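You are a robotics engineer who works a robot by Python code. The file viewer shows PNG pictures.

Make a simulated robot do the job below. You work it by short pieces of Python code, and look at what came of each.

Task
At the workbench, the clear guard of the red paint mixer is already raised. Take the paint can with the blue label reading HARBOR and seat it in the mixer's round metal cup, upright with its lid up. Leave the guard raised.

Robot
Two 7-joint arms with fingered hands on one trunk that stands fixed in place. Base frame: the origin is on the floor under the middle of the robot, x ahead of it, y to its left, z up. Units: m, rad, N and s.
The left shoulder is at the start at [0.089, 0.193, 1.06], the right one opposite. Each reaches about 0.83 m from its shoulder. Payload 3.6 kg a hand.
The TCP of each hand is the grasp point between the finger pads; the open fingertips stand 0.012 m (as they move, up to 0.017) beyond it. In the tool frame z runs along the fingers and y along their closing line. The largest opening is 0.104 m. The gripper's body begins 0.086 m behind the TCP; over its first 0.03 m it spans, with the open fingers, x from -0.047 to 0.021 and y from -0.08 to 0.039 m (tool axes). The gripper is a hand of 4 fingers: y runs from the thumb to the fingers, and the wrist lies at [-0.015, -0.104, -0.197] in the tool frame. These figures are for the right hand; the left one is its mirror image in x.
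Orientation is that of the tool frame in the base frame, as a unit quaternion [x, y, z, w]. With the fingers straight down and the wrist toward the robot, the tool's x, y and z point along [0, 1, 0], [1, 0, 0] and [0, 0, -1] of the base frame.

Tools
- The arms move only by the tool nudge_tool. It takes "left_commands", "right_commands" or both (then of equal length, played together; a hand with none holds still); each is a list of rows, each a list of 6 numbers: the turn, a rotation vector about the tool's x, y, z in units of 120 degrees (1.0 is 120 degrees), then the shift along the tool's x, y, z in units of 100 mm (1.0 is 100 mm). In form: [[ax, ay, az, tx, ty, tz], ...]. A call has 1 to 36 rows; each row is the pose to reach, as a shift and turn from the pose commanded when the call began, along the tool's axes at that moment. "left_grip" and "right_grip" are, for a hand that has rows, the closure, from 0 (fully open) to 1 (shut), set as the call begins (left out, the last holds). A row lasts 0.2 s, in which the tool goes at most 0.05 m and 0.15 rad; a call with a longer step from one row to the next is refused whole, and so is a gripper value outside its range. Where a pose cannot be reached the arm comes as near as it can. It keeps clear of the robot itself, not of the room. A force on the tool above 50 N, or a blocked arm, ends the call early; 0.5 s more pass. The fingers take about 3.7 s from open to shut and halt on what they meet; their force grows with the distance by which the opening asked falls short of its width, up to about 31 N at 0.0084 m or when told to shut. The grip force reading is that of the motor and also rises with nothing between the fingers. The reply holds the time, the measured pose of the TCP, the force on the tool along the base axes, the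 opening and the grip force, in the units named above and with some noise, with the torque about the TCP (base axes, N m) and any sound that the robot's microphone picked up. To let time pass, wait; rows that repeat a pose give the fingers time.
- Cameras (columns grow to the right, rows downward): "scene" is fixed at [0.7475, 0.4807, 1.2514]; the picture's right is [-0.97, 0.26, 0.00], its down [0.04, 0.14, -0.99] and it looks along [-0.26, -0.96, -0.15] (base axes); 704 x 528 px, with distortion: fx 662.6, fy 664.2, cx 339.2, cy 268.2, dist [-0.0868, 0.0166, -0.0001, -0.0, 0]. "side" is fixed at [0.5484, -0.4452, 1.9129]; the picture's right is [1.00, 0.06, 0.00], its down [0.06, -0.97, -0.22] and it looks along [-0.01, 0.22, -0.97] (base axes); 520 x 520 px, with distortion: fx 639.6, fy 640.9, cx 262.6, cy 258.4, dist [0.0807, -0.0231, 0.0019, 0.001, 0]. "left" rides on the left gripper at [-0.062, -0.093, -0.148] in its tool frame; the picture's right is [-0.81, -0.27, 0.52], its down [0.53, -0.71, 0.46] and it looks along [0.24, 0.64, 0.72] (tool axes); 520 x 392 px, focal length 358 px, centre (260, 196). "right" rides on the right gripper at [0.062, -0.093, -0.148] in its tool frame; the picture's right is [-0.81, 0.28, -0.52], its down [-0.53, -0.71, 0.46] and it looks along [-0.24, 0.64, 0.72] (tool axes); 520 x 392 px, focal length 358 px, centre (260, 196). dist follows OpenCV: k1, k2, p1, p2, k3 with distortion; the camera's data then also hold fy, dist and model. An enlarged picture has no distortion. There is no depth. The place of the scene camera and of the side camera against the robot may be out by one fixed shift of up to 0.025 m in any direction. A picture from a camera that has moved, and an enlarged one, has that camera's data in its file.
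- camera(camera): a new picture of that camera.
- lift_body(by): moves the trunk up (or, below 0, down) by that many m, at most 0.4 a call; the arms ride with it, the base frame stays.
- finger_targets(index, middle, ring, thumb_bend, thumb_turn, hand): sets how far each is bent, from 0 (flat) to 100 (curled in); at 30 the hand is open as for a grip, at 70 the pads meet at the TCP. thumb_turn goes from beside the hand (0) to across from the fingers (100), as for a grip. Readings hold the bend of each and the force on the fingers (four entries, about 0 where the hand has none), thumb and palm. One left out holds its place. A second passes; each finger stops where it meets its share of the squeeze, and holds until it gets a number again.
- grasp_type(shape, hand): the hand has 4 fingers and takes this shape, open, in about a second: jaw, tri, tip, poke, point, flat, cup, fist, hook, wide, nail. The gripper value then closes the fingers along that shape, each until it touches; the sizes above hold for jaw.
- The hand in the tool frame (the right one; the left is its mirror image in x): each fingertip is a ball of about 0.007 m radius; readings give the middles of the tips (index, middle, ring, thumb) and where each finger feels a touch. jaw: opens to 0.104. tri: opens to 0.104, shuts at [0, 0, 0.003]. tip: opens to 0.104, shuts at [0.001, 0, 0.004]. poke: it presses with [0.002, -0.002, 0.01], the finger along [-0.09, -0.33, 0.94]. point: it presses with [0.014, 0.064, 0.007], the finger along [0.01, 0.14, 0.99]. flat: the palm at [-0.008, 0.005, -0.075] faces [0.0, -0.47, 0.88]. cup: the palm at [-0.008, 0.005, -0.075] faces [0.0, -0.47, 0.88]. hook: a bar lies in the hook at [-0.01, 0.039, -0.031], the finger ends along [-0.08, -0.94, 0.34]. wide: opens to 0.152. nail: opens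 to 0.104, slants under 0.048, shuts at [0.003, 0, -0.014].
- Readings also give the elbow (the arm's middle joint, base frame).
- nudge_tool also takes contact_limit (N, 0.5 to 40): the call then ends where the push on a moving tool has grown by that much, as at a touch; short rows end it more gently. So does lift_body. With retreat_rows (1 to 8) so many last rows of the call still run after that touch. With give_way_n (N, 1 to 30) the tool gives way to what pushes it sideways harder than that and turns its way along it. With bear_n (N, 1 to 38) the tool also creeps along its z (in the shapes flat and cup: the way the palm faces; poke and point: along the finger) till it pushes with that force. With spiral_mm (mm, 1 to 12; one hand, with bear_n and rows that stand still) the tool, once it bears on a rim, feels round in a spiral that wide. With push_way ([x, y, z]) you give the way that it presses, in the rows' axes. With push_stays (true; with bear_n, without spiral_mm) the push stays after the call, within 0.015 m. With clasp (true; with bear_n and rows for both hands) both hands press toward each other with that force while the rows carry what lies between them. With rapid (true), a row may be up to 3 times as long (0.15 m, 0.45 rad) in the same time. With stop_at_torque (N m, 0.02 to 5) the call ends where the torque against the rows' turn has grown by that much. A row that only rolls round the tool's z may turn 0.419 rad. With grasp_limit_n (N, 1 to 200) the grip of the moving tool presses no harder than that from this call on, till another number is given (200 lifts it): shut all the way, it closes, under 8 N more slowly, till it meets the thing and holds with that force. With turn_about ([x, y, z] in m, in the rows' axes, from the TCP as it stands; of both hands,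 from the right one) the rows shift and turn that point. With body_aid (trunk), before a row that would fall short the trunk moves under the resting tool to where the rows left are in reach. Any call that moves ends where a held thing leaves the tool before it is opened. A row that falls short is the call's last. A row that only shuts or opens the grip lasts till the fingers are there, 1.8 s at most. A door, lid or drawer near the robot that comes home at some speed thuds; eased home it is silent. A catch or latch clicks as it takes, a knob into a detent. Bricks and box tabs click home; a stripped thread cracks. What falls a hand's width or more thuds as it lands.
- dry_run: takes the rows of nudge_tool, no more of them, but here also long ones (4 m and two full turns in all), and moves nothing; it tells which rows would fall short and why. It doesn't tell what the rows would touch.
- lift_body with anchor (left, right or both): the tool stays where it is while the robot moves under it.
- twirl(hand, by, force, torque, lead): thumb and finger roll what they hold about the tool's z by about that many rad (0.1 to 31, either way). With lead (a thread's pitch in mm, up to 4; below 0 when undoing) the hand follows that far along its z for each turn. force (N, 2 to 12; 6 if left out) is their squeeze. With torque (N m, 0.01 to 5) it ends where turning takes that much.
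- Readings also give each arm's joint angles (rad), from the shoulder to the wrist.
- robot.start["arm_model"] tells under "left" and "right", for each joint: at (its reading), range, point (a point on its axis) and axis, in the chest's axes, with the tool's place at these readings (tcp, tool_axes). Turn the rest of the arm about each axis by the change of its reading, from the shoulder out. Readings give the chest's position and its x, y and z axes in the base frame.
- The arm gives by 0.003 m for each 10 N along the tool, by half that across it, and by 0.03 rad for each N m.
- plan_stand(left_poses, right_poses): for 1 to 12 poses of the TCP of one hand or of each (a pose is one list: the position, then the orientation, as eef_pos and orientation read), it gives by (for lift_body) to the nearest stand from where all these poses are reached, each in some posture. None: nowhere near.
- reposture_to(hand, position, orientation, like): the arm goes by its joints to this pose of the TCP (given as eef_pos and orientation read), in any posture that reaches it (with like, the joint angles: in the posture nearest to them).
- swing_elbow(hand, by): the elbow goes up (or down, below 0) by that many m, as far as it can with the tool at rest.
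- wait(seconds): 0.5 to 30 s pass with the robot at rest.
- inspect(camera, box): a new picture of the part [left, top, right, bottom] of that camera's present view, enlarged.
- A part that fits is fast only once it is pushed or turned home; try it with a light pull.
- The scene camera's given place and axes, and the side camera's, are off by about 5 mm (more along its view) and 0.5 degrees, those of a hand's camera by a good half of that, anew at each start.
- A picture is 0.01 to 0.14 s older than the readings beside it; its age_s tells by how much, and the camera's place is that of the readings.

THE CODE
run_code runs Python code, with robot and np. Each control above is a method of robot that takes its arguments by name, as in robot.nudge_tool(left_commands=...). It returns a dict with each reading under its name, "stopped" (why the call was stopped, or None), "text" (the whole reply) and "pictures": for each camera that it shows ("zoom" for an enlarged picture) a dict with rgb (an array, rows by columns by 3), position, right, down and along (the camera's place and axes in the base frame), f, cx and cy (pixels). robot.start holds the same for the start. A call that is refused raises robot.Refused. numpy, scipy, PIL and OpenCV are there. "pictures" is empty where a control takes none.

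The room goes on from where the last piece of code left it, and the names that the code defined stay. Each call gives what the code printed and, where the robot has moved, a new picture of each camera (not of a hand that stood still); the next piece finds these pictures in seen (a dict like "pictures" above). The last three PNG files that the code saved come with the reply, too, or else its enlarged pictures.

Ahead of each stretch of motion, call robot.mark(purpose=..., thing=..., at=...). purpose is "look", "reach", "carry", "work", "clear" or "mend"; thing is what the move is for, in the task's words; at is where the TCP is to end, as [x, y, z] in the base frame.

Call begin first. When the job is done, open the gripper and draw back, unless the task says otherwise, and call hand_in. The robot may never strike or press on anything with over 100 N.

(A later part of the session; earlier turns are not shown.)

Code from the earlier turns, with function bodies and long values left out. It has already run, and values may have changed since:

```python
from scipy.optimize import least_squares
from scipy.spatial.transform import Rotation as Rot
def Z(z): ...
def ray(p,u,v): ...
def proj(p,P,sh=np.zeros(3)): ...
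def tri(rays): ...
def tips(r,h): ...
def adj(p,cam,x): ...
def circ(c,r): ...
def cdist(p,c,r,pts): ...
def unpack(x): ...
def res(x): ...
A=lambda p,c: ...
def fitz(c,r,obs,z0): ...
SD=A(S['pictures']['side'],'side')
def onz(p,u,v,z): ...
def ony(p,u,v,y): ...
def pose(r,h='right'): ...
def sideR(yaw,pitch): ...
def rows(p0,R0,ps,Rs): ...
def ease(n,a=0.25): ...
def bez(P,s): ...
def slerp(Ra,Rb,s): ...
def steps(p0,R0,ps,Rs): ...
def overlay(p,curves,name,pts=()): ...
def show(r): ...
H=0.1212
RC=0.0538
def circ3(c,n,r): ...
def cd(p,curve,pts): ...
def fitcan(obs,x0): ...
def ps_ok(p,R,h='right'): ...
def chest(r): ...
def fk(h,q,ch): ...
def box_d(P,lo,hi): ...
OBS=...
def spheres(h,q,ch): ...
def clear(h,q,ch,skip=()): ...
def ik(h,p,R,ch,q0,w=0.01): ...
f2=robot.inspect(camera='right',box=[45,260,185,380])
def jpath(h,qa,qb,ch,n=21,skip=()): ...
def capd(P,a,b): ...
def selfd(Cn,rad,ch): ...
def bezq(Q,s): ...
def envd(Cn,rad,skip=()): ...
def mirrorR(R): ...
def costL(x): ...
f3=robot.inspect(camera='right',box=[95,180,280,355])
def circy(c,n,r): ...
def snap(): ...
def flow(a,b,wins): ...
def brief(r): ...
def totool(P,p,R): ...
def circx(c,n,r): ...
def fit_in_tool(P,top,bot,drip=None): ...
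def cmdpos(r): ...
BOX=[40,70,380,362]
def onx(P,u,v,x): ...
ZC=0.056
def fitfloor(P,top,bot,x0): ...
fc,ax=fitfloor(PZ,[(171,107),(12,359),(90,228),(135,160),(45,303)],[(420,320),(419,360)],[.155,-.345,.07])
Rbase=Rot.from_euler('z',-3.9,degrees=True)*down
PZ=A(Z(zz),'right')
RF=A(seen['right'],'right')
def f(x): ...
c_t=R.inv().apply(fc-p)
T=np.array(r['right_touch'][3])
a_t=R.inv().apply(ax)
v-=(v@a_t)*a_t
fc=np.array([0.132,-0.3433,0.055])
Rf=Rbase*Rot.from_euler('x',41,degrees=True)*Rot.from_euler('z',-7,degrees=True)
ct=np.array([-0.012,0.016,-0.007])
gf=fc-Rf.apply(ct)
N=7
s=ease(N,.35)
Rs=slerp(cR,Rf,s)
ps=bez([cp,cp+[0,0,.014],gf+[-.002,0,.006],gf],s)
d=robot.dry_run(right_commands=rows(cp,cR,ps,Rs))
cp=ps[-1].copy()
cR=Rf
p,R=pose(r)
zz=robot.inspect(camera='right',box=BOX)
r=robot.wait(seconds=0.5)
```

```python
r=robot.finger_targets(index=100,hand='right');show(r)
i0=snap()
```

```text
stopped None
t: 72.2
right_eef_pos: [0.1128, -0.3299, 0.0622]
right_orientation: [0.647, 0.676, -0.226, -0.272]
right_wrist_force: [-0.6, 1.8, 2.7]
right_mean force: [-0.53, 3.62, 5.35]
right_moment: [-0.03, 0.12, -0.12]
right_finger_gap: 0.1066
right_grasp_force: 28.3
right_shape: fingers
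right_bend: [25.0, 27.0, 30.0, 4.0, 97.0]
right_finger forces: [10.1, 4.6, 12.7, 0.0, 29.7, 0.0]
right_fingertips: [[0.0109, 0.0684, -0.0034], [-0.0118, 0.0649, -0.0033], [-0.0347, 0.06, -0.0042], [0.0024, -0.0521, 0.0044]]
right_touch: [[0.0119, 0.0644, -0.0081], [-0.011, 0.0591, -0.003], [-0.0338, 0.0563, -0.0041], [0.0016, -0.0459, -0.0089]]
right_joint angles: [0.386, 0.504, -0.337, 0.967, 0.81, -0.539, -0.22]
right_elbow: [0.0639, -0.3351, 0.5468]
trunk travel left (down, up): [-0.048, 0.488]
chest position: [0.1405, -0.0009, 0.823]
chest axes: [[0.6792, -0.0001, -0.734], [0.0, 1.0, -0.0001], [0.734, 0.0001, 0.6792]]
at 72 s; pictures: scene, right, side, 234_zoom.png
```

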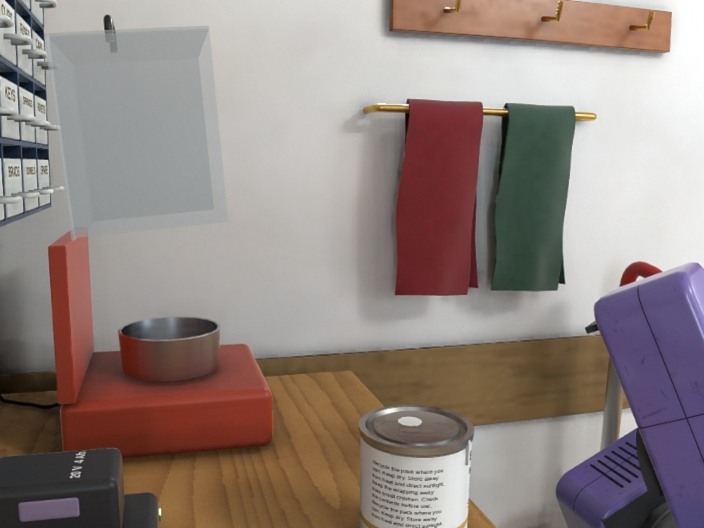

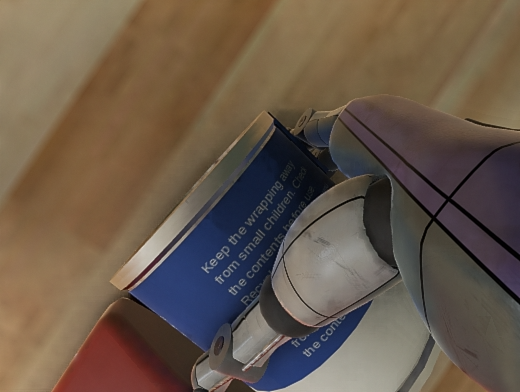

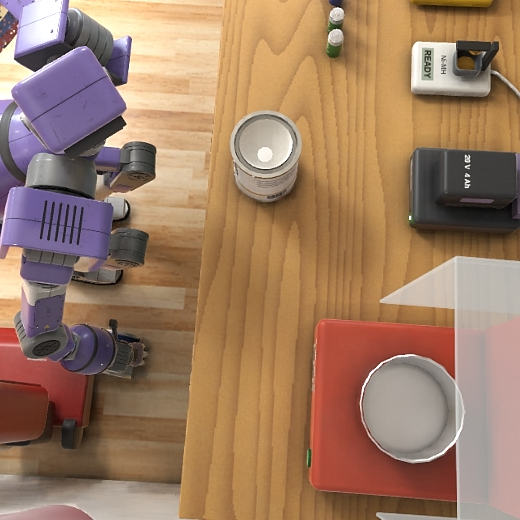

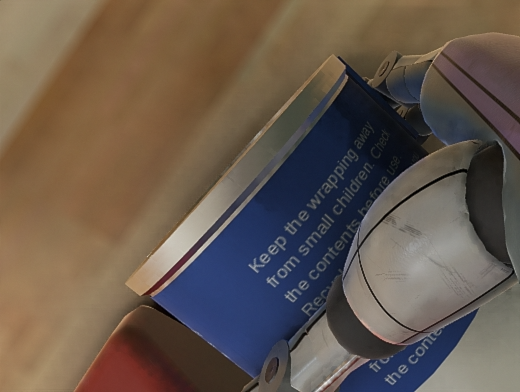

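```python
cc=np.array([-0.012,0.007,0.001])
c0=cp+cR.apply(cc);axb=Rbase.apply([1,0,0])
plan=[(2,.002,.0005),(6,.0057,.001),(10,.0095,.0025),(14,.013,.007),(17.5,.016,.013),(19,.018,.017)]
Rs=[Rot.from_rotvec(axb*np.radians(a))*cR for a,_,_ in plan]
ps=[c0+[dx,0,dz]-Ri.apply(cc) for (a,dx,dz),Ri in zip(plan,Rs)]
d=robot.dry_run(right_commands=rows(cp,cR,ps,Rs));print(d['text'],Rs[-1].apply([0,0,1]))
if 'every row' in d['text']:
    r=robot.nudge_tool(right_commands=rows(cp,cR,ps,Rs));cp=ps[-1].copy();cR=Rs[-1];brief(r)
    i1=snap();W=[(345,140),(290,230),(330,75),(150,280)];print(flow(i0,i1,W))
    if r['stopped'] is None:
        r=robot.wait(seconds=1.0);brief(r);print(r['right_fingertips'])
        i2=snap();print(flow(i1,i2,W))
```

```text
every row is in reach
right fingertips at the last pose, as now bent (base frame): [[0.173, -0.315, 0.023], [0.17, -0.339, 0.023], [0.168, -0.362, 0.026], [0.106, -0.334, 0.122]] [-0.864   0.0589 -0.5   ]
t 74.7 None pos [0.135, -0.3326, 0.0779] F [-0.4, 0.6, -8.5] M [0.17, -0.02, 0.02] gap 0.1055 ff [13.6, 5.5, 14.0, 0.1, 24.0, 0.0] 
   touch [[0.0119, 0.0655, -0.0078], [-0.0123, 0.0607, -0.0024], [-0.0347, 0.0571, -0.0054], [0.002, -0.0441, -0.0081]] elbow [0.1333, -0.3274, 0.5236] q [0.653, 0.482, -0.415, 0.759, 0.819, -0.932, -0.222]
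[(0.8, -1.7, 0.92), (0.7, -2.8, 0.92), (1.7, -1.6, 0.9), (1.5, -4.4, 0.97)]
t 75.7 None pos [0.1347, -0.3325, 0.0782] F [0.08, 0.13, -9.83] M [0.16, 0.01, 0.0] gap 0.1057 ff [13.5, 5.5, 14.0, 0.1, 24.0, 0.0] 
   touch [[0.0105, 0.065, -0.0077], [-0.0115, 0.0614, -0.0031], [-0.0347, 0.0571, -0.0037], [0.0021, -0.0443, -0.0082]] elbow [0.1333, -0.3274, 0.5236] q [0.651, 0.482, -0.415, 0.763, 0.817, -0.934, -0.218]
[[0.011, 0.0706, -0.0049], [-0.0125, 0.0659, -0.0033], [-0.036, 0.0615, -0.0037], [0.0024, -0.0502, 0.0041]]
[(0.0, -0.0, 0.99), (0.0, -0.0, 1.0), (0.1, -0.0, 1.0), (-0.1, -0.1, 1.0)]
at 76 s; pictures: scene, right, side, 238_zoom.png, 240_zoom.png
```

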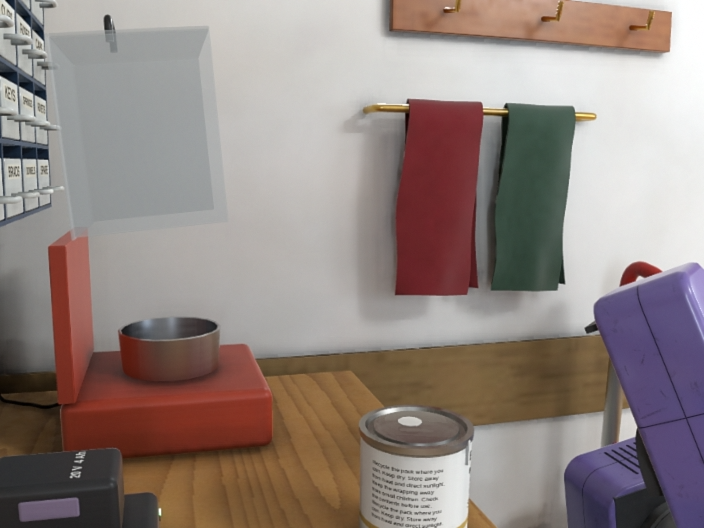

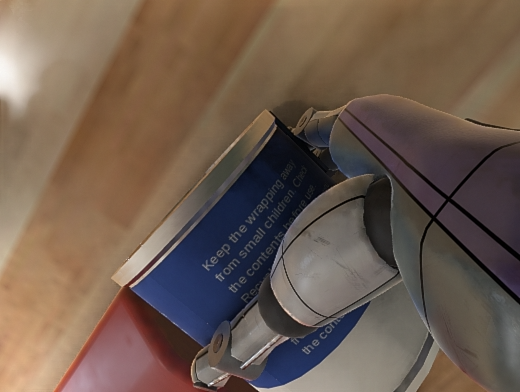

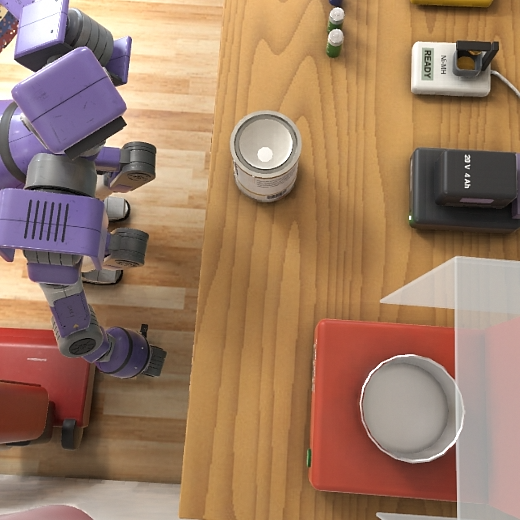

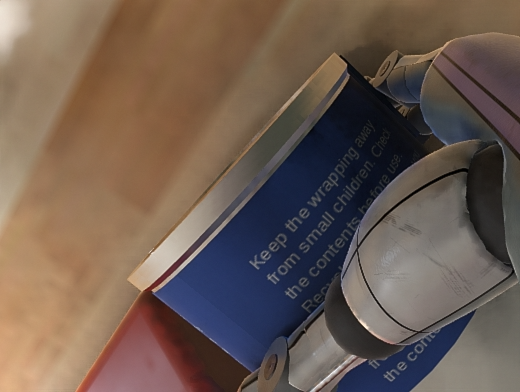

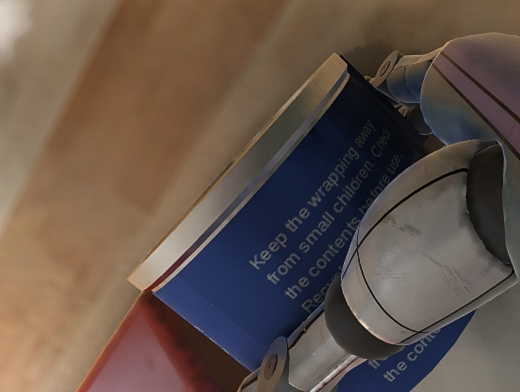

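```python
def full(z): q=dict(A(Z(z),'right'));q.update(f=358.1,cx=260,cy=196);return q
hd=tri([ray(full(f2),215,178),ray(full(f3),385,14)]);print('handle',hd)
N=10;s=ease(N,.4);w0=cp+cR.apply([-0.015,-0.1044,-0.1973]);w1=np.array([0.315,w0[1],0.30])
Rs=[Rot.from_rotvec(axb*np.radians(27*si))*cR for si in s]
ps=[w0+(w1-w0)*si-Ri.apply([-0.015,-0.1044,-0.1973]) for si,Ri in zip(s,Rs)]
print(np.array([p_+Ri.apply(cc) for p_,Ri in zip(ps,Rs)]))
d=robot.dry_run(right_commands=rows(cp,cR,ps,Rs));print(d['text'])
if 'every row' in d['text'] and hd[0][0]>0.40:
    robot.mark(purpose='mend',thing='paint can with the blue HARBOR label',at=[0.52,-0.42,0.975])
    r=robot.nudge_tool(right_commands=rows(cp,cR,ps,Rs));cp=ps[-1].copy();cR=Rs[-1];brief(r)
    i3=snap();fl=flow(i2,i3,W);print(fl)
    if r['stopped'] is None and max(np.hypot(a,b) for a,b,_ in fl)<5:
        r=robot.lift_body(by=0.32);print(r['text']);i4=snap();print(flow(i2,i4,W));print(cmdpos(r),cp)
```

```text
handle (array([ 0.4193, -0.3479,  0.2411]), [np.float64(0.00098261731610643), np.float64(0.0009826173161065915)])
[[ 0.1372 -0.3434  0.0743]
 [ 0.135  -0.3429  0.0814]
 [ 0.132  -0.3422  0.0925]
 [ 0.1291 -0.3415  0.1063]
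 [ 0.1268 -0.3407  0.1213]
 [ 0.1251 -0.34    0.1369]
 [ 0.1242 -0.3394  0.1528]
 [ 0.124  -0.3389  0.1667]
 [ 0.1242 -0.3385  0.1762]
 [ 0.1243 -0.3384  0.1796]]
every row is in reach
right fingertips at the last pose, as now bent (base frame): [[0.135, -0.308, 0.12], [0.132, -0.332, 0.121], [0.131, -0.356, 0.123], [0.119, -0.33, 0.237]]
t 78.0 None pos [0.1254, -0.3276, 0.1874] F [0.4, -0.7, -9.4] M [0.15, -0.01, -0.01] gap 0.1059 ff [14.2, 5.7, 14.1, 0.0, 24.1, 0.0] 
   touch [[0.0112, 0.0663, -0.0088], [-0.011, 0.0623, -0.0029], [-0.0346, 0.0581, -0.0044], [0.0023, -0.0428, -0.0077]] elbow [0.1484, -0.3473, 0.5344] q [0.707, 0.565, -0.473, 0.939, 0.852, -1.559, -0.058]
[(0.0, -1.7, 0.86), (0.7, -1.7, 0.88), (-0.2, -1.2, 0.9), (10.2, -8.9, 0.62)]
at 78 s; pictures: scene, right, side, 244_zoom.png
```

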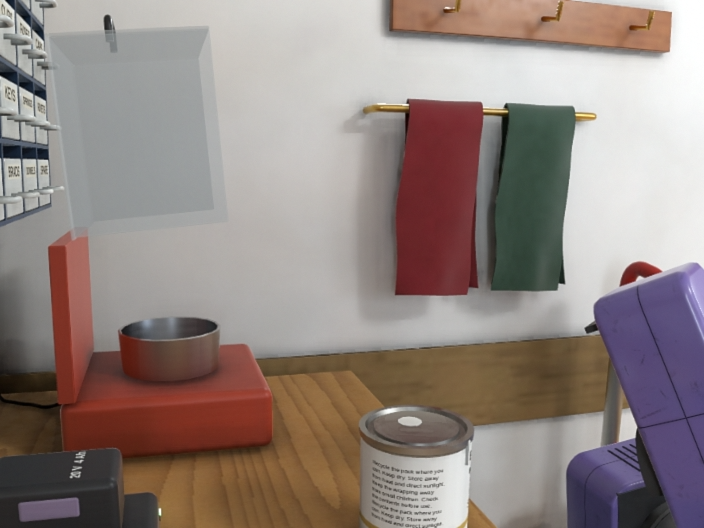

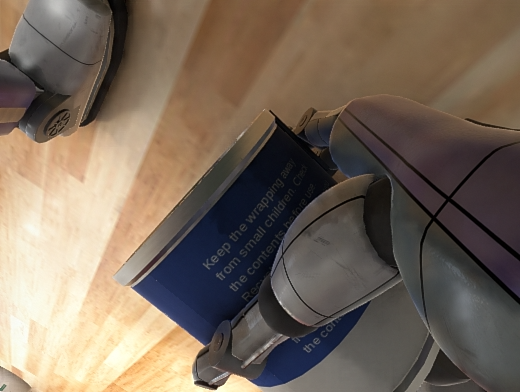

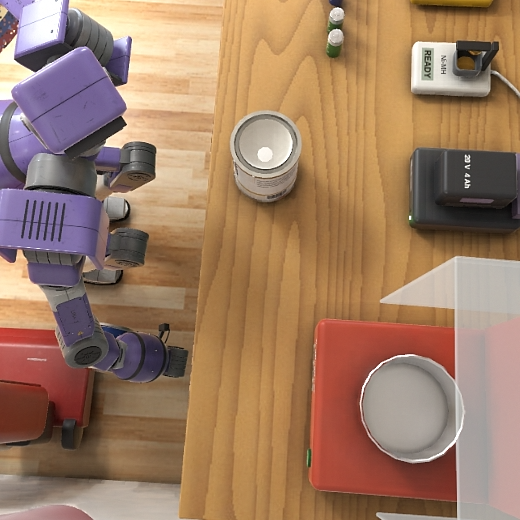

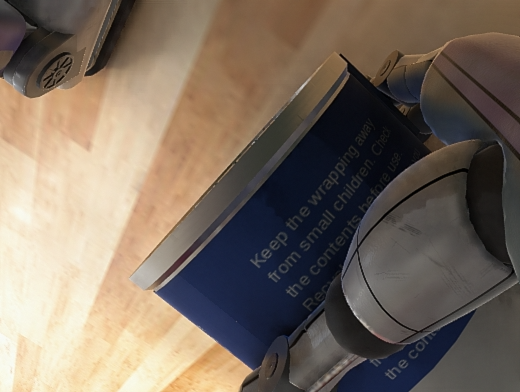

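```python
W=[(345,140),(290,230),(330,75)]
r=robot.lift_body(by=0.32);print(r['text']);i4=snap();print(flow(i3,i4,W));print(cmdpos(r),cp)
```

```text
t: 82.5
left_eef_pos: [0.2515, 0.4807, 0.9855]
left_orientation: [0.428, 0.878, -0.167, 0.136]
left_wrist_force: [0.5, 0.5, -0.1]
left_moment: [0.0, 0.03, 0.01]
left_finger_gap: 0.1036
left_grasp_force: 0.1
left_shape: jaw
left_bend: [30.0, 30.0, 30.0, 30.0, 97.0]
left_finger forces: [0.1, 0.0, 0.1, 0.0, 0.0, 0.0]
left_fingertips: [[-0.0061, 0.0581, 0.0033], [0.0104, 0.0592, 0.0043], [0.0288, 0.06, 0.0002], [0.0006, -0.0587, 0.0023]]
left_joint angles: [1.911, 2.424, -1.384, 2.187, -1.293, 0.956, -2.616]
left_elbow: [-0.1355, 0.4179, 1.1821]
right_eef_pos: [0.1249, -0.327, 0.5075]
right_orientation: [-0.498, -0.527, 0.44, 0.53]
right_wrist_force: [0.8, 0.2, -9.3]
right_moment: [0.11, -0.03, 0.0]
right_finger_gap: 0.1058
right_grasp_force: 29.2
right_shape: fingers
right_bend: [23.0, 26.0, 29.0, 10.0, 97.0]
right_finger forces: [14.1, 5.7, 14.2, 0.0, 23.9, 0.0]
right_fingertips: [[0.0107, 0.0715, -0.0045], [-0.0129, 0.0669, -0.0035], [-0.0361, 0.0624, -0.0038], [0.0027, -0.0491, 0.0047]]
right_touch: [[0.0107, 0.0664, -0.0085], [-0.012, 0.0621, -0.0031], [-0.0356, 0.058, -0.0044], [0.0013, -0.043, -0.0081]]
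right_joint angles: [0.721, 0.389, -0.34, 0.513, 0.606, -1.574, -0.236]
right_elbow: [0.1565, -0.3008, 0.8519]
trunk travel left (down, up): [-0.368, 0.168]
chest position: [0.0593, -0.0001, 1.1462]
chest axes: [[0.8619, 0.0002, -0.5071], [0.0, 1.0, 0.0004], [0.5071, -0.0003, 0.8619]]
[(-0.0, -0.1, 0.92), (0.1, -0.1, 0.96), (-0.1, -0.2, 0.83)]
[ 0.1258 -0.3273  0.5078] [ 0.1256 -0.3274  0.188 ]
at 83 s; pictures: scene, right, left, side, 247_zoom.png
```

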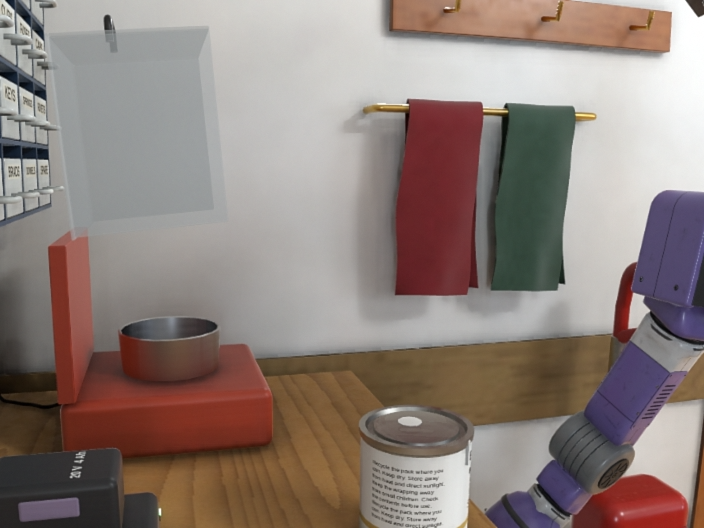

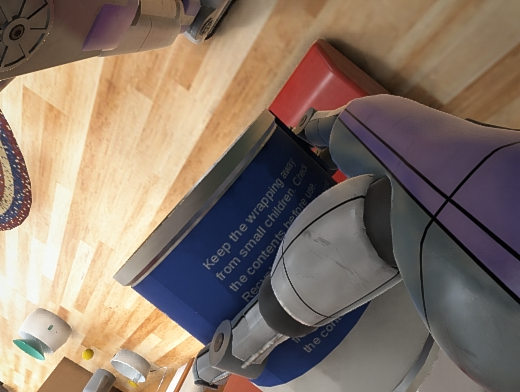

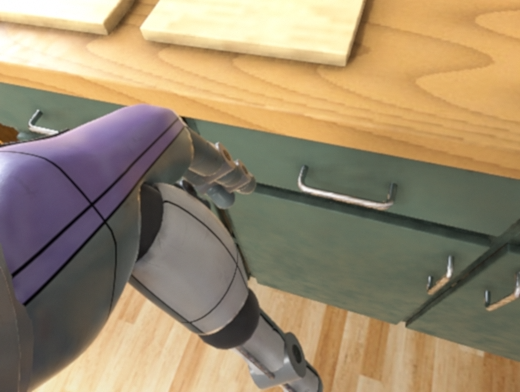

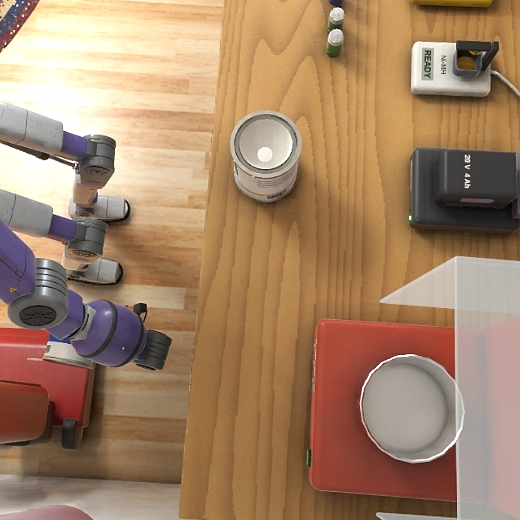

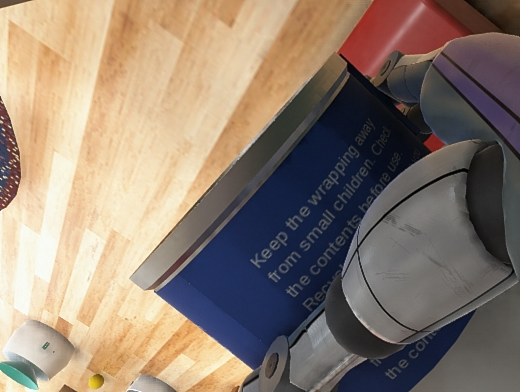

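```python
cp=cp+[0,0,0.32];ch=chest(r);p,R=pose(r)
zz=robot.inspect(camera='right',box=BOX);PT=totool(A(Z(zz),'right'),p,R)
TT=np.array(r['right_touch'])
def f(x):
    n=np.array([1,x[3],x[4]]);n/=np.linalg.norm(n);c=x[:3];top=circx(c+n*H/2,n,RC);U=proj(PT,top);d=U@np.array([.67,-.74])
    v=TT-c;v-=np.outer(v@n,n)
    return np.r_[(U[d.argmax()]-[337,52])/2,(U[d.argmin()]-[128,283])/2,cd(PT,top,[(232,164)])/2,cd(PT,circx(c-n*H/2,n,RC),[(500,335),(480,380)])/3,(np.linalg.norm(v,axis=1)-.0526)/.0006,x[4]/.05]
s=least_squares(f,[-.013,.008,0.001,.19,0.01],x_scale=.01,diff_step=1e-3);cc=s.x[:3];aa=np.array([1,s.x[3],s.x[4]]);aa/=np.linalg.norm(aa);print(cc,aa,f(s.x).round(1))
overlay(PT,[circx(cc+aa*H/2,aa,RC),circx(cc-aa*H/2,aa,RC)],'o1.png')
def ypr(psi,theta,phi): return sideR(psi,theta)*Rot.from_euler('z',phi,degrees=True)
def toypr(R,x0=(90,0,45)): return least_squares(lambda x:(ypr(*x).inv()*R).as_rotvec(),x0).x
a0=toypr(cR,(176,3,83));print(a0)
OBS['bench']=([.42,-.62,0],[1.2,1.5,.9])
HP=np.array([[-.015,-.071,-.153,.036],[-.013,-.04,-.12,.038],[-.012,0,-.1,.037],[-.012,.03,-.08,.035],[-.011,.06,-.045,.026],[-.011,.062,-.012,.026],[.008,-.04,-.052,.018],[0,-.05,0,.012],list(cc+aa*.035)+[.06],list(cc-aa*.035)+[.06],[.062,-.093,-.148,.028]])
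from scipy.interpolate import PchipInterpolator as PC
K=np.array([[0,*cp,*a0],
 [.22,.17,-.315,.60,138,0,82],
 [.45,.255,-.27,.80,98,-3,80],
 [.68,.31,-.27,1.01,78,-3,75],
 [.84,.42,-.32,1.045,55,-2,65],
 [1.0,.52,-.38,1.015,32,0,50]])
def keypath(K,N,a=.2):
    V=PC(K[:,0],K[:,1:])(ease(N,a));return V[:,:3],[ypr(*v[3:]) for v in V]
N=36;ps,Rs=keypath(K,N);print(steps(cp,cR,ps,Rs))
q=r['right_joint angles']
for i in range(N):
    q,e=ik('right',ps[i],Rs[i],ch,q)
    if i%3==2:
        Cn,rad=spheres('right',q,ch);P=fk('right',q,ch)[0];print(i,ps[i],q.round(2),round(e,3),P[3],P[5],clear('right',q,ch),selfd(Cn,rad,ch)[8:].min().round(3))
print(robot.dry_run(right_commands=rows(cp,cR,ps,Rs))['text'])
```

```text
[-0.0208  0.0041 -0.0087] [0.9412 0.2774 0.1929] [ 2.2  3.  12.6  2.1  6.4 -4.5 -7.9 -1.7  0.9  5.7 -1.9  4.1]
[176.1   3.   83. ]
(np.float64(0.03621556973741619), 0.10992415471157141)
2 [ 0.1298 -0.3271  0.5154] [ 0.72  0.41 -0.29  0.51  0.65 -1.6  -0.21] 0.0 [ 0.1583 -0.3099  0.8571] [ 0.3153 -0.3854  0.6259] (0.05, 'vacbody', 19) 0.087
5 [ 0.1441 -0.3236  0.5443] [ 0.65  0.48 -0.15  0.65  0.77 -1.73 -0.09] 0.0 [ 0.1376 -0.3324  0.8622] [ 0.3121 -0.4258  0.6509] (0.052, 'vacbody', 19) 0.094
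8 [ 0.1668 -0.3161  0.5932] [ 0.49  0.53  0.07  0.92  0.95 -1.9   0.16] 0.0 [ 0.0953 -0.352   0.8669] [ 0.2993 -0.4648  0.6951] (0.062, 'vacbody', 19) 0.113
11 [ 0.1994 -0.2981  0.6634] [ 0.3   0.55  0.28  1.27  1.24 -1.99  0.56] 0.0 [ 0.0432 -0.3615  0.8741] [ 0.2795 -0.4835  0.7596] (0.073, 'bench', 20) 0.15
14 [ 0.2391 -0.2742  0.756 ] [ 0.15  0.49  0.52  1.68  1.51 -1.99  1.04] 0.0 [-0.0006 -0.3526  0.8778] [ 0.2587 -0.4777  0.8469] (0.07, 'bench', 20) 0.188
17 [ 0.2675 -0.27    0.8502] [ 0.12  0.47  0.71  1.97  1.69 -1.98  1.43] 0.0 [-0.0109 -0.3499  0.8794] [ 0.2438 -0.4737  0.9396] (0.076, 'vachandle', 5) 0.159
20 [ 0.287 -0.27   0.954] [ 0.17  0.55  0.88  2.18  1.91 -1.93  1.82] 0.0 [ 0.0036 -0.3758  0.8924] [ 0.2334 -0.4685  1.0422] (0.055, 'vachandle', 4) 0.131
23 [ 0.3165 -0.2708  1.0152] [ 0.24  0.63  0.96  2.27  1.95 -1.82  2.06] 0.0 [ 0.0243 -0.3965  0.9038] [ 0.2272 -0.4569  1.1014] (0.046, 'vachandle', 4) 0.121
26 [ 0.3852 -0.3015  1.041 ] [ 0.34  0.7   0.9   2.25  1.75 -1.64  2.16] 0.0 [ 0.052  -0.4114  0.913 ] [ 0.2451 -0.4547  1.1244] (0.056, 'vachandle', 4) 0.167
29 [ 0.4522 -0.3376  1.0423] [ 0.41  0.72  0.78  2.23  1.43 -1.46  2.22] 0.0 [ 0.0706 -0.4139  0.9141] [ 0.271  -0.4425  1.1211] (0.056, 'bench', 15) 0.232
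32 [ 0.5016 -0.3677  1.0257] [ 0.46  0.7   0.64  2.21  1.1  -1.3   2.25] 0.0 [ 0.0828 -0.4058  0.9063] [ 0.2982 -0.4252  1.0989] (0.038, 'bench', 19) 0.288
35 [ 0.52  -0.38   1.015] [ 0.48  0.68  0.57  2.18  0.95 -1.24  2.26] 0.0 [ 0.0884 -0.3999  0.9012] [ 0.3111 -0.4179  1.0854] (0.025, 'bench', 19) 0.295
every row is in reach
right fingertips at the last pose, as now bent (base frame): [[0.545, -0.428, 0.967], [0.536, -0.41, 0.954], [0.524, -0.392, 0.943], [0.508, -0.352, 1.053]]
at 83 s; pictures: scene, side, o1.png
```

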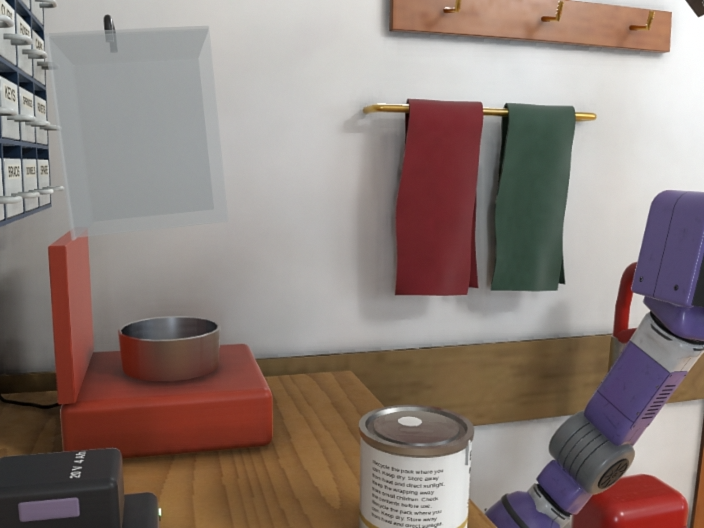

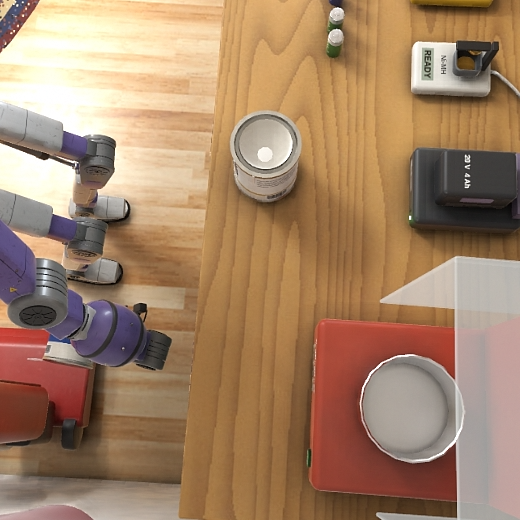

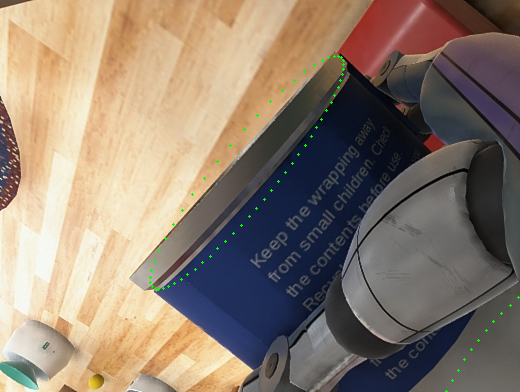

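```python
def f(x):
    n=np.array([1,x[3],x[4]]);n/=np.linalg.norm(n);c=x[:3];top=circx(c+n*H/2,n,RC);U=proj(PT,top);e1=np.array([.67,-.742]);e2=np.array([.742,.67]);d=U@e1
    v=TT-c;v-=np.outer(v@n,n);m=(U[d.argmax()]+U[d.argmin()])/2
    return np.r_[(d.max()-e1@[337,52])/3,(d.min()-e1@[128,283])/3,((U[d.argmax()]-[337,52])@e2)/3,((U[d.argmin()]-[128,283])@e2)/3,((U@e2).min()-e2@[229,162])/3,(np.linalg.norm(v,axis=1)-.0526)/.0008,x[4]/.05]
s=least_squares(f,[-.013,.008,0.001,.19,0.01],x_scale=[.01,.01,.01,.1,.1],jac='3-point',diff_step=None);cc=s.x[:3];aa=np.array([1,s.x[3],s.x[4]]);aa/=np.linalg.norm(aa);print(cc,aa,f(s.x).round(1))
overlay(PT,[circx(cc+aa*H/2,aa,RC),circx(cc-aa*H/2,aa,RC)],'o1.png')
HP[8,:3]=cc+aa*.035;HP[9,:3]=cc-aa*.035
K=np.array([[0,*cp,*a0],
 [.24,.165,-.305,.58,122,0,80],
 [.46,.26,-.27,.77,78,-2,72],
 [.68,.325,-.275,1.0,62,-3,70],
 [.84,.425,-.325,1.04,47,-2,63],
 [1.0,.52,-.38,1.015,30,0,50]])
N=36;ps,Rs=keypath(K,N);print(steps(cp,cR,ps,Rs))
q=r['right_joint angles']
for i in range(N):
    q,e=ik('right',ps[i],Rs[i],ch,q)
    if i%2==1:
        Cn,rad=spheres('right',q,ch);P=fk('right',q,ch)[0];print(i,ps[i],q.round(2),round(e,3),P[3],P[5],clear('right',q,ch),selfd(Cn,rad,ch)[8:].min().round(3))
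print(robot.dry_run(right_commands=rows(cp,cR,ps,Rs))['text'])
```

```text
[-0.0144  0.0079 -0.    ] [0.9832 0.1823 0.001 ] [ 0.   1.5 -0.9  0.3  0.3  1.2  0.4  0.8  1.2  0. ]
(np.float64(0.04184634556065285), 0.1330734013705218)
1 [ 0.1261 -0.3266  0.5085] [ 0.74  0.39 -0.31  0.46  0.63 -1.57 -0.24] 0.0 [ 0.1635 -0.304   0.8563] [ 0.3132 -0.3782  0.6198] (0.037, 'vacbody', 19) 0.078
3 [ 0.1292 -0.3238  0.5132] [ 0.79  0.41 -0.25  0.33  0.69 -1.55 -0.24] 0.0 [ 0.1767 -0.3094  0.863 ] [ 0.3064 -0.4054  0.6226] (0.035, 'vacbody', 19) 0.077
5 [ 0.1372 -0.3189  0.5277] [ 0.73  0.46 -0.13  0.4   0.8  -1.62 -0.15] 0.0 [ 0.1591 -0.3278  0.8656] [ 0.2919 -0.4404  0.6343] (0.037, 'vacbody', 19) 0.078
7 [ 0.15   -0.3123  0.5517] [ 0.56  0.51  0.04  0.64  0.95 -1.73  0.03] 0.0 [ 0.1144 -0.3449  0.8648] [ 0.2695 -0.4708  0.6551] (0.047, 'vacbody', 19) 0.085
9 [ 0.1651 -0.305   0.5801] [ 0.4   0.5   0.23  0.87  1.09 -1.8   0.23] 0.0 [ 0.068  -0.3492  0.8647] [ 0.2415 -0.4898  0.6804] (0.064, 'vacbody', 19) 0.098
11 [ 0.1881 -0.2938  0.6219] [ 0.22  0.44  0.44  1.17  1.24 -1.84  0.48] 0.0 [ 0.0177 -0.3363  0.8638] [ 0.2122 -0.4941  0.7185] (0.067, 'vacbody', 6) 0.114
13 [ 0.2196 -0.2802  0.6809] [ 0.1   0.31  0.64  1.51  1.36 -1.84  0.77] 0.0 [-0.0245 -0.3052  0.8616] [ 0.1877 -0.4814  0.7734] (0.069, 'vachandle', 6) 0.134
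15 [ 0.2504 -0.2709  0.746 ] [ 0.05  0.2   0.77  1.82  1.44 -1.81  1.05] 0.0 [-0.0457 -0.2751  0.8595] [ 0.1743 -0.4617  0.8348] (0.074, 'vachandle', 6) 0.177
17 [ 0.2727 -0.2702  0.8134] [ 0.04  0.17  0.86  2.05  1.52 -1.81  1.31] 0.0 [-0.0488 -0.2684  0.859 ] [ 0.1726 -0.4506  0.8999] (0.065, 'bench', 18) 0.166
19 [ 0.2897 -0.2712  0.8944] [ 0.08  0.23  0.95  2.25  1.64 -1.82  1.63] 0.0 [-0.0392 -0.2879  0.8608] [ 0.1746 -0.4432  0.9792] (0.048, 'bench', 18) 0.145
21 [ 0.3074 -0.273   0.9667] [ 0.14  0.36  1.03  2.38  1.75 -1.79  1.93] 0.0 [-0.0164 -0.3259  0.8681] [ 0.1796 -0.4366  1.0501] (0.049, 'bench', 18) 0.129
23 [ 0.3319 -0.2764  1.0059] [ 0.22  0.46  1.04  2.43  1.74 -1.73  2.13] 0.0 [ 0.0075 -0.353   0.8758] [ 0.1893 -0.4278  1.0883] (0.06, 'bench', 18) 0.131
25 [ 0.3712 -0.2945  1.0279] [ 0.3   0.55  0.98  2.4   1.64 -1.66  2.22] 0.0 [ 0.035  -0.376   0.8853] [ 0.211  -0.4278  1.1093] (0.053, 'bench', 15) 0.161
27 [ 0.4158 -0.3199  1.0395] [ 0.38  0.62  0.88  2.34  1.48 -1.57  2.26] 0.0 [ 0.0592 -0.3923  0.8951] [ 0.2384 -0.4304  1.1193] (0.053, 'bench', 15) 0.204
29 [ 0.4551 -0.3416  1.0381] [ 0.44  0.64  0.78  2.3   1.29 -1.48  2.28] 0.0 [ 0.0745 -0.3963  0.8978] [ 0.263  -0.426   1.1155] (0.052, 'bench', 19) 0.248
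31 [ 0.4891 -0.3612  1.0299] [ 0.48  0.64  0.68  2.26  1.09 -1.39  2.28] 0.0 [ 0.0861 -0.3944  0.8964] [ 0.2861 -0.4189  1.1043] (0.041, 'bench', 19) 0.276
33 [ 0.512  -0.375   1.0197] [ 0.5   0.63  0.6   2.22  0.94 -1.31  2.27] 0.0 [ 0.0935 -0.3899  0.8931] [ 0.3034 -0.4128  1.0912] (0.028, 'bench', 19) 0.285
35 [ 0.52  -0.38   1.015] [ 0.51  0.62  0.57  2.21  0.89 -1.29  2.27] 0.0 [ 0.0962 -0.3876  0.8914] [ 0.3099 -0.4105  1.0854] (0.022, 'bench', 19) 0.289
every row is in reach
right fingertips at the last pose, as now bent (base frame): [[0.543, -0.429, 0.967], [0.535, -0.41, 0.954], [0.523, -0.392, 0.943], [0.509, -0.352, 1.053]]
at 83 s; pictures: scene, side, o1.png
```

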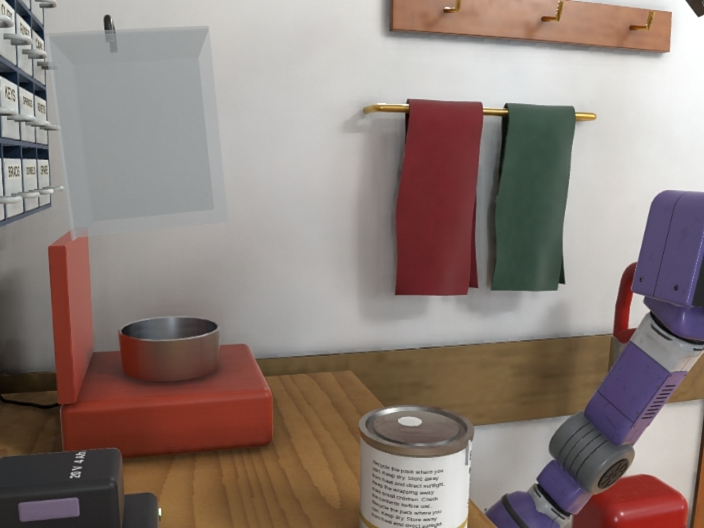

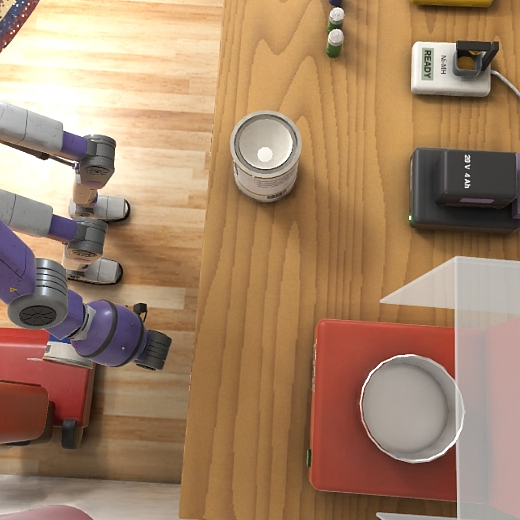

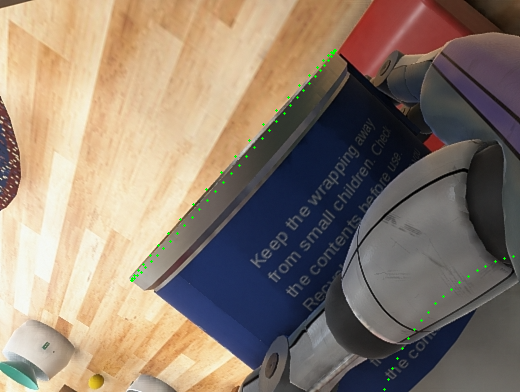

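```python
K=np.array([[0,*cp,*a0],
 [.24,.175,-.30,.615,122,0,80],
 [.46,.255,-.27,.80,80,-2,72],
 [.70,.322,-.275,1.0,63,-3,70],
 [.85,.425,-.325,1.042,47,-2,63],
 [1.0,.52,-.38,1.018,30,0,50]])
N=36;ps,Rs=keypath(K,N,.17);print(steps(cp,cR,ps,Rs))
q=r['right_joint angles'];cl=[];Q=[]
for i in range(N):
    q,e=ik('right',ps[i],Rs[i],ch,q);cl.append(clear('right',q,ch));Q.append(q)
print(min(cl),min(cl[:30]),np.min(Q,0),np.max(Q,0))
d=robot.dry_run(right_commands=rows(cp,cR,ps,Rs));print(d['text'])
if 'every row' in d['text'] and min(cl)[0]>0.02:
    robot.mark(purpose='mend',thing='paint can with the blue HARBOR label',at=[0.52,-0.38,0.974])
    r=robot.nudge_tool(right_commands=rows(cp,cR,ps,Rs));cp=ps[-1].copy();cR=Rs[-1];show(r)
    i5=snap();print(flow(i4,i5,W))
    a1=robot.inspect(camera='scene',box=[270,275,430,420])
    a2=robot.inspect(camera='side',box=[170,275,310,415])
```

```text
(np.float64(0.0321548066435483), 0.12444880394761926)
(0.025, 'bench', 19) (0.039, 'vacbody', 19) [ 0.0676  0.1738 -0.3294  0.5173  0.6156 -1.9438 -0.2303] [ 0.7178  0.6116  1.0559  2.4223  1.7682 -1.3363  2.2678]
every row is in reach
right fingertips at the last pose, as now bent (base frame): [[0.543, -0.429, 0.97], [0.535, -0.41, 0.957], [0.523, -0.392, 0.946], [0.509, -0.352, 1.056]]
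stopped None
t: 90.9
right_eef_pos: [0.5206, -0.3797, 1.0158]
right_orientation: [0.697, -0.123, 0.542, -0.453]
right_wrist_force: [0.6, -0.4, -10.6]
right_moment: [-0.07, -0.02, 0.01]
right_finger_gap: 0.1059
right_grasp_force: 28.5
right_shape: fingers
right_bend: [24.0, 26.0, 28.0, 8.0, 98.0]
right_finger forces: [12.3, 5.8, 14.3, 0.1, 24.2, 0.1]
right_fingertips: [[0.0106, 0.0696, -0.005], [-0.0129, 0.0669, -0.0035], [-0.0361, 0.0624, -0.0038], [0.0001, -0.0494, 0.0039]]
right_touch: [[0.011, 0.0662, -0.0081], [-0.013, 0.0618, -0.0034], [-0.0356, 0.0581, -0.0046], [0.0002, -0.0423, -0.0081]]
right_joint angles: [0.215, 0.972, 0.553, 2.211, 0.944, -0.956, 2.567]
right_elbow: [0.0493, -0.4603, 0.9731]
right joints allow a turn about the tool's z of: [2.094, -6.283]
trunk travel left (down, up): [-0.368, 0.168]
chest position: [0.0597, -0.0012, 1.1448]
chest axes: [[0.861, 0.0002, -0.5086], [0.0, 1.0, 0.0004], [0.5086, -0.0003, 0.861]]
[(1.1, 2.9, 0.9), (3.4, 4.7, 0.86), (11.5, 21.1, 0.67)]
at 91 s; pictures: scene, right, side, 257_zoom.png, 258_zoom.png, 259_zoom.png
```

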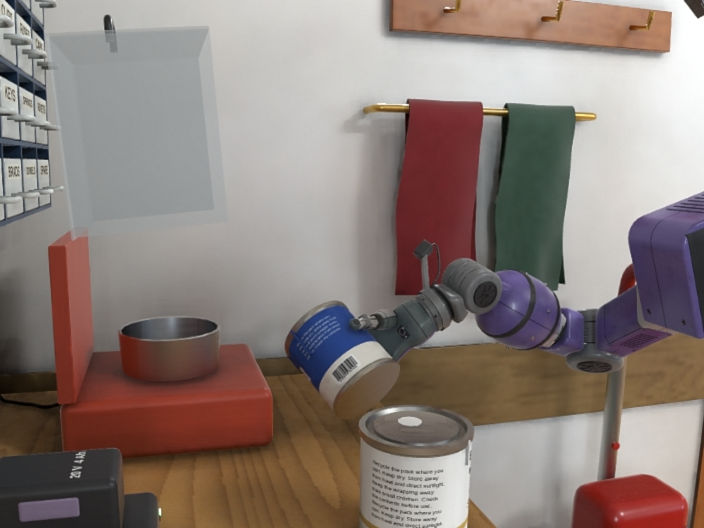

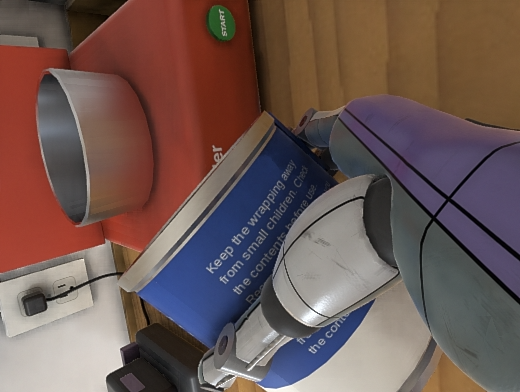

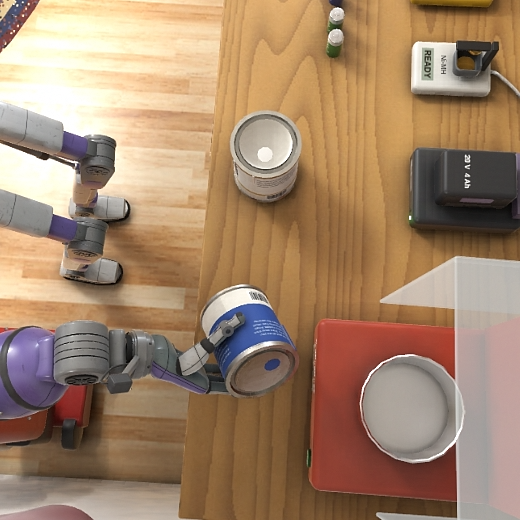

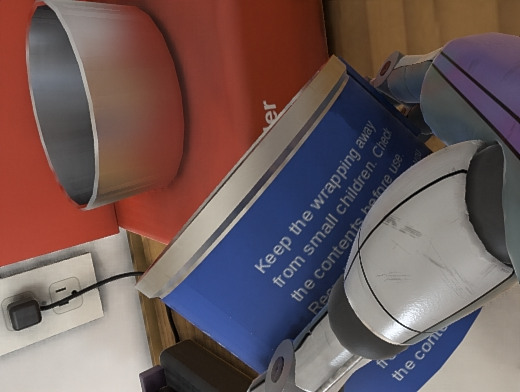

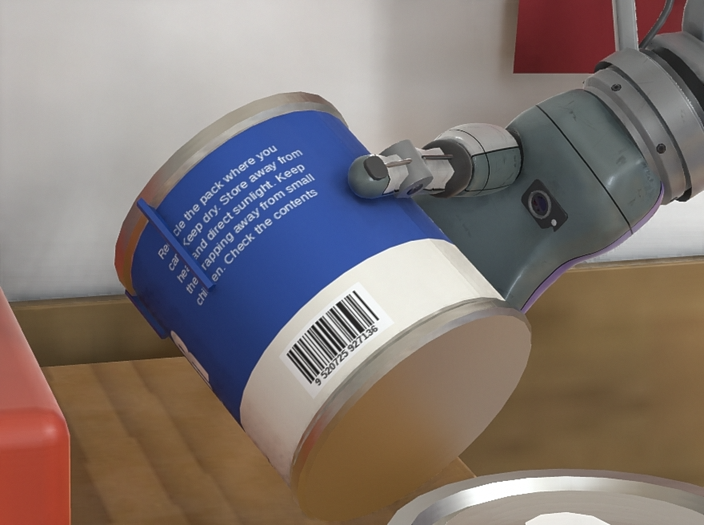

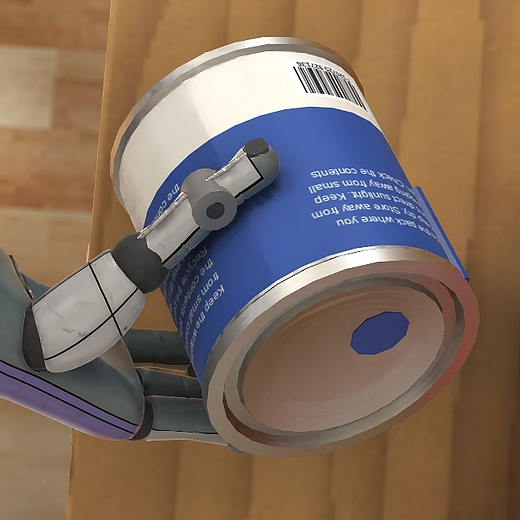

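```python
p,R=pose(r);ch=chest(r);A1=totool(A(Z(a1),'scene'),p,R);A2=totool(A(Z(a2),'side'),p,R);TT=np.array(r['right_touch'])
def f(x):
    n=np.array([1,x[3],x[4]]);n/=np.linalg.norm(n);c=x[:3];top=circx(c+n*H/2,n,RC);bot=circx(c-n*H/2,n,RC);U=proj(PT,top);e1=np.array([.66,-.751]);e2=np.array([.751,.66]);d=U@e1
    v=TT-c;v-=np.outer(v@n,n)
    return np.r_[(d.max()-e1@[335,54])/3,(d.min()-e1@[135,289])/3,((U[d.argmax()]-[335,54])@e2)/3,((U[d.argmin()]-[135,289])@e2)/3,(np.linalg.norm(v,axis=1)-.053)/.0008,
      cd(A2,top,[(479,320),(207,400),(290,456),(400,420),(460,366),(430,258)])/5,cd(A2,bot,[(275,38),(170,72),(112,160),(340,58)])/5,cd(A1,bot,[(531,340),(500,410),(455,458),(298,495)])/5]
s=least_squares(f,[*cc,.18,0.01],x_scale=[.01,.01,.01,.1,.1],jac='3-point');cc=s.x[:3];aa=np.array([1,s.x[3],s.x[4]]);aa/=np.linalg.norm(aa);print(cc,aa,f(s.x).round(1))
phi_up=-np.degrees(np.arctan2(aa[1],aa[0]))+0.7;th_up=np.degrees(np.arcsin(-aa[2]))
Rup=ypr(18,th_up,phi_up);print(phi_up,th_up,Rup.apply(aa))
c0=cp+cR.apply(cc);c1=np.array([0.53,-0.385,0.9+H/2+0.012])
N=20;s=ease(N,.3);Rs=slerp(cR,Rup,s);ps=[]
def lowest(Ri): a=Ri.apply(aa);return abs(a[2])*H/2+RC*np.sqrt(1-a[2]**2)
gap0=c0[2]-lowest(cR)-.9;print(gap0)
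for si,Ri in zip(s,Rs):
    c=c0+(c1-c0)*si;c[2]=.9+lowest(Ri)+0.011+(gap0-0.011)*(1-si)**2;ps.append(c-Ri.apply(cc))
q=r['right_joint angles']
for i in range(N):
    q,e=ik('right',ps[i],Rs[i],ch,q);Cn,rad=spheres('right',q,ch);dd=envd(Cn,rad);dd[18:20]=9
    if i%2: print(ps[i],q.round(2),fk('right',q,ch)[0][3],dd.min().round(3),dd.argmin())
print(steps(cp,cR,ps,Rs),robot.dry_run(right_commands=rows(cp,cR,ps,Rs))['text'])
```

```text
[-0.0159  0.0082  0.0019] [ 0.988   0.1536 -0.0155] [-0.5  0.   0.3 -0.   1.2 -0.3 -0.3  0.4 -0.1  0.3 -0.5 -0.5 -0.3  1.2 -0.3  0.  -0.6 -0.3  0.4  0.2  0.3 -0.3]
-8.138729015999214 0.8861184333502423 [ 0.0038 -0.0116  0.9999]
0.02409062495689296
[ 0.5201 -0.3799  1.0181] [ 0.22  0.97  0.55  2.22  0.91 -0.95  2.57] [ 0.049  -0.459   0.9701] 0.035 4
[ 0.5205 -0.3796  1.0181] [ 0.21  0.95  0.53  2.25  0.79 -0.94  2.57] [ 0.0476 -0.4557  0.9651] 0.034 4
[ 0.521  -0.379   1.0171] [ 0.22  0.92  0.49  2.28  0.63 -0.93  2.56] [ 0.0457 -0.4496  0.9564] 0.033 4
[ 0.5215 -0.3784  1.0149] [ 0.22  0.87  0.44  2.3   0.46 -0.9   2.53] [ 0.0437 -0.4411  0.945 ] 0.034 4
[ 0.5221 -0.3777  1.0114] [ 0.23  0.82  0.39  2.31  0.29 -0.87  2.5 ] [ 0.0412 -0.4301  0.9319] 0.037 4
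[ 0.5228 -0.3771  1.0067] [ 0.23  0.76  0.35  2.31  0.12 -0.81  2.46] [ 0.0383 -0.4164  0.9174] 0.042 4
[ 0.5235 -0.3765  1.0009] [ 0.24  0.69  0.31  2.29 -0.05 -0.74  2.42] [ 0.0352 -0.3998  0.9022] 0.051 4
[ 0.5243 -0.376   0.9943] [ 0.24  0.62  0.28  2.25 -0.21 -0.65  2.38] [ 0.0324 -0.3808  0.8871] 0.048 12
[ 0.5249 -0.3757  0.9889] [ 0.25  0.55  0.27  2.22 -0.33 -0.57  2.35] [ 0.031  -0.3645  0.8758] 0.039 11
[ 0.5252 -0.3756  0.9868] [ 0.25  0.53  0.27  2.21 -0.38 -0.54  2.34] [ 0.0308 -0.3579  0.8717] 0.035 11
(np.float64(0.0033291326025718746), 0.06603599549804592) every row is in reach
right fingertips at the last pose, as now bent (base frame): [[0.542, -0.441, 1.006], [0.544, -0.441, 0.982], [0.542, -0.44, 0.959], [0.515, -0.328, 0.979]]
at 91 s; pictures: scene, side
```

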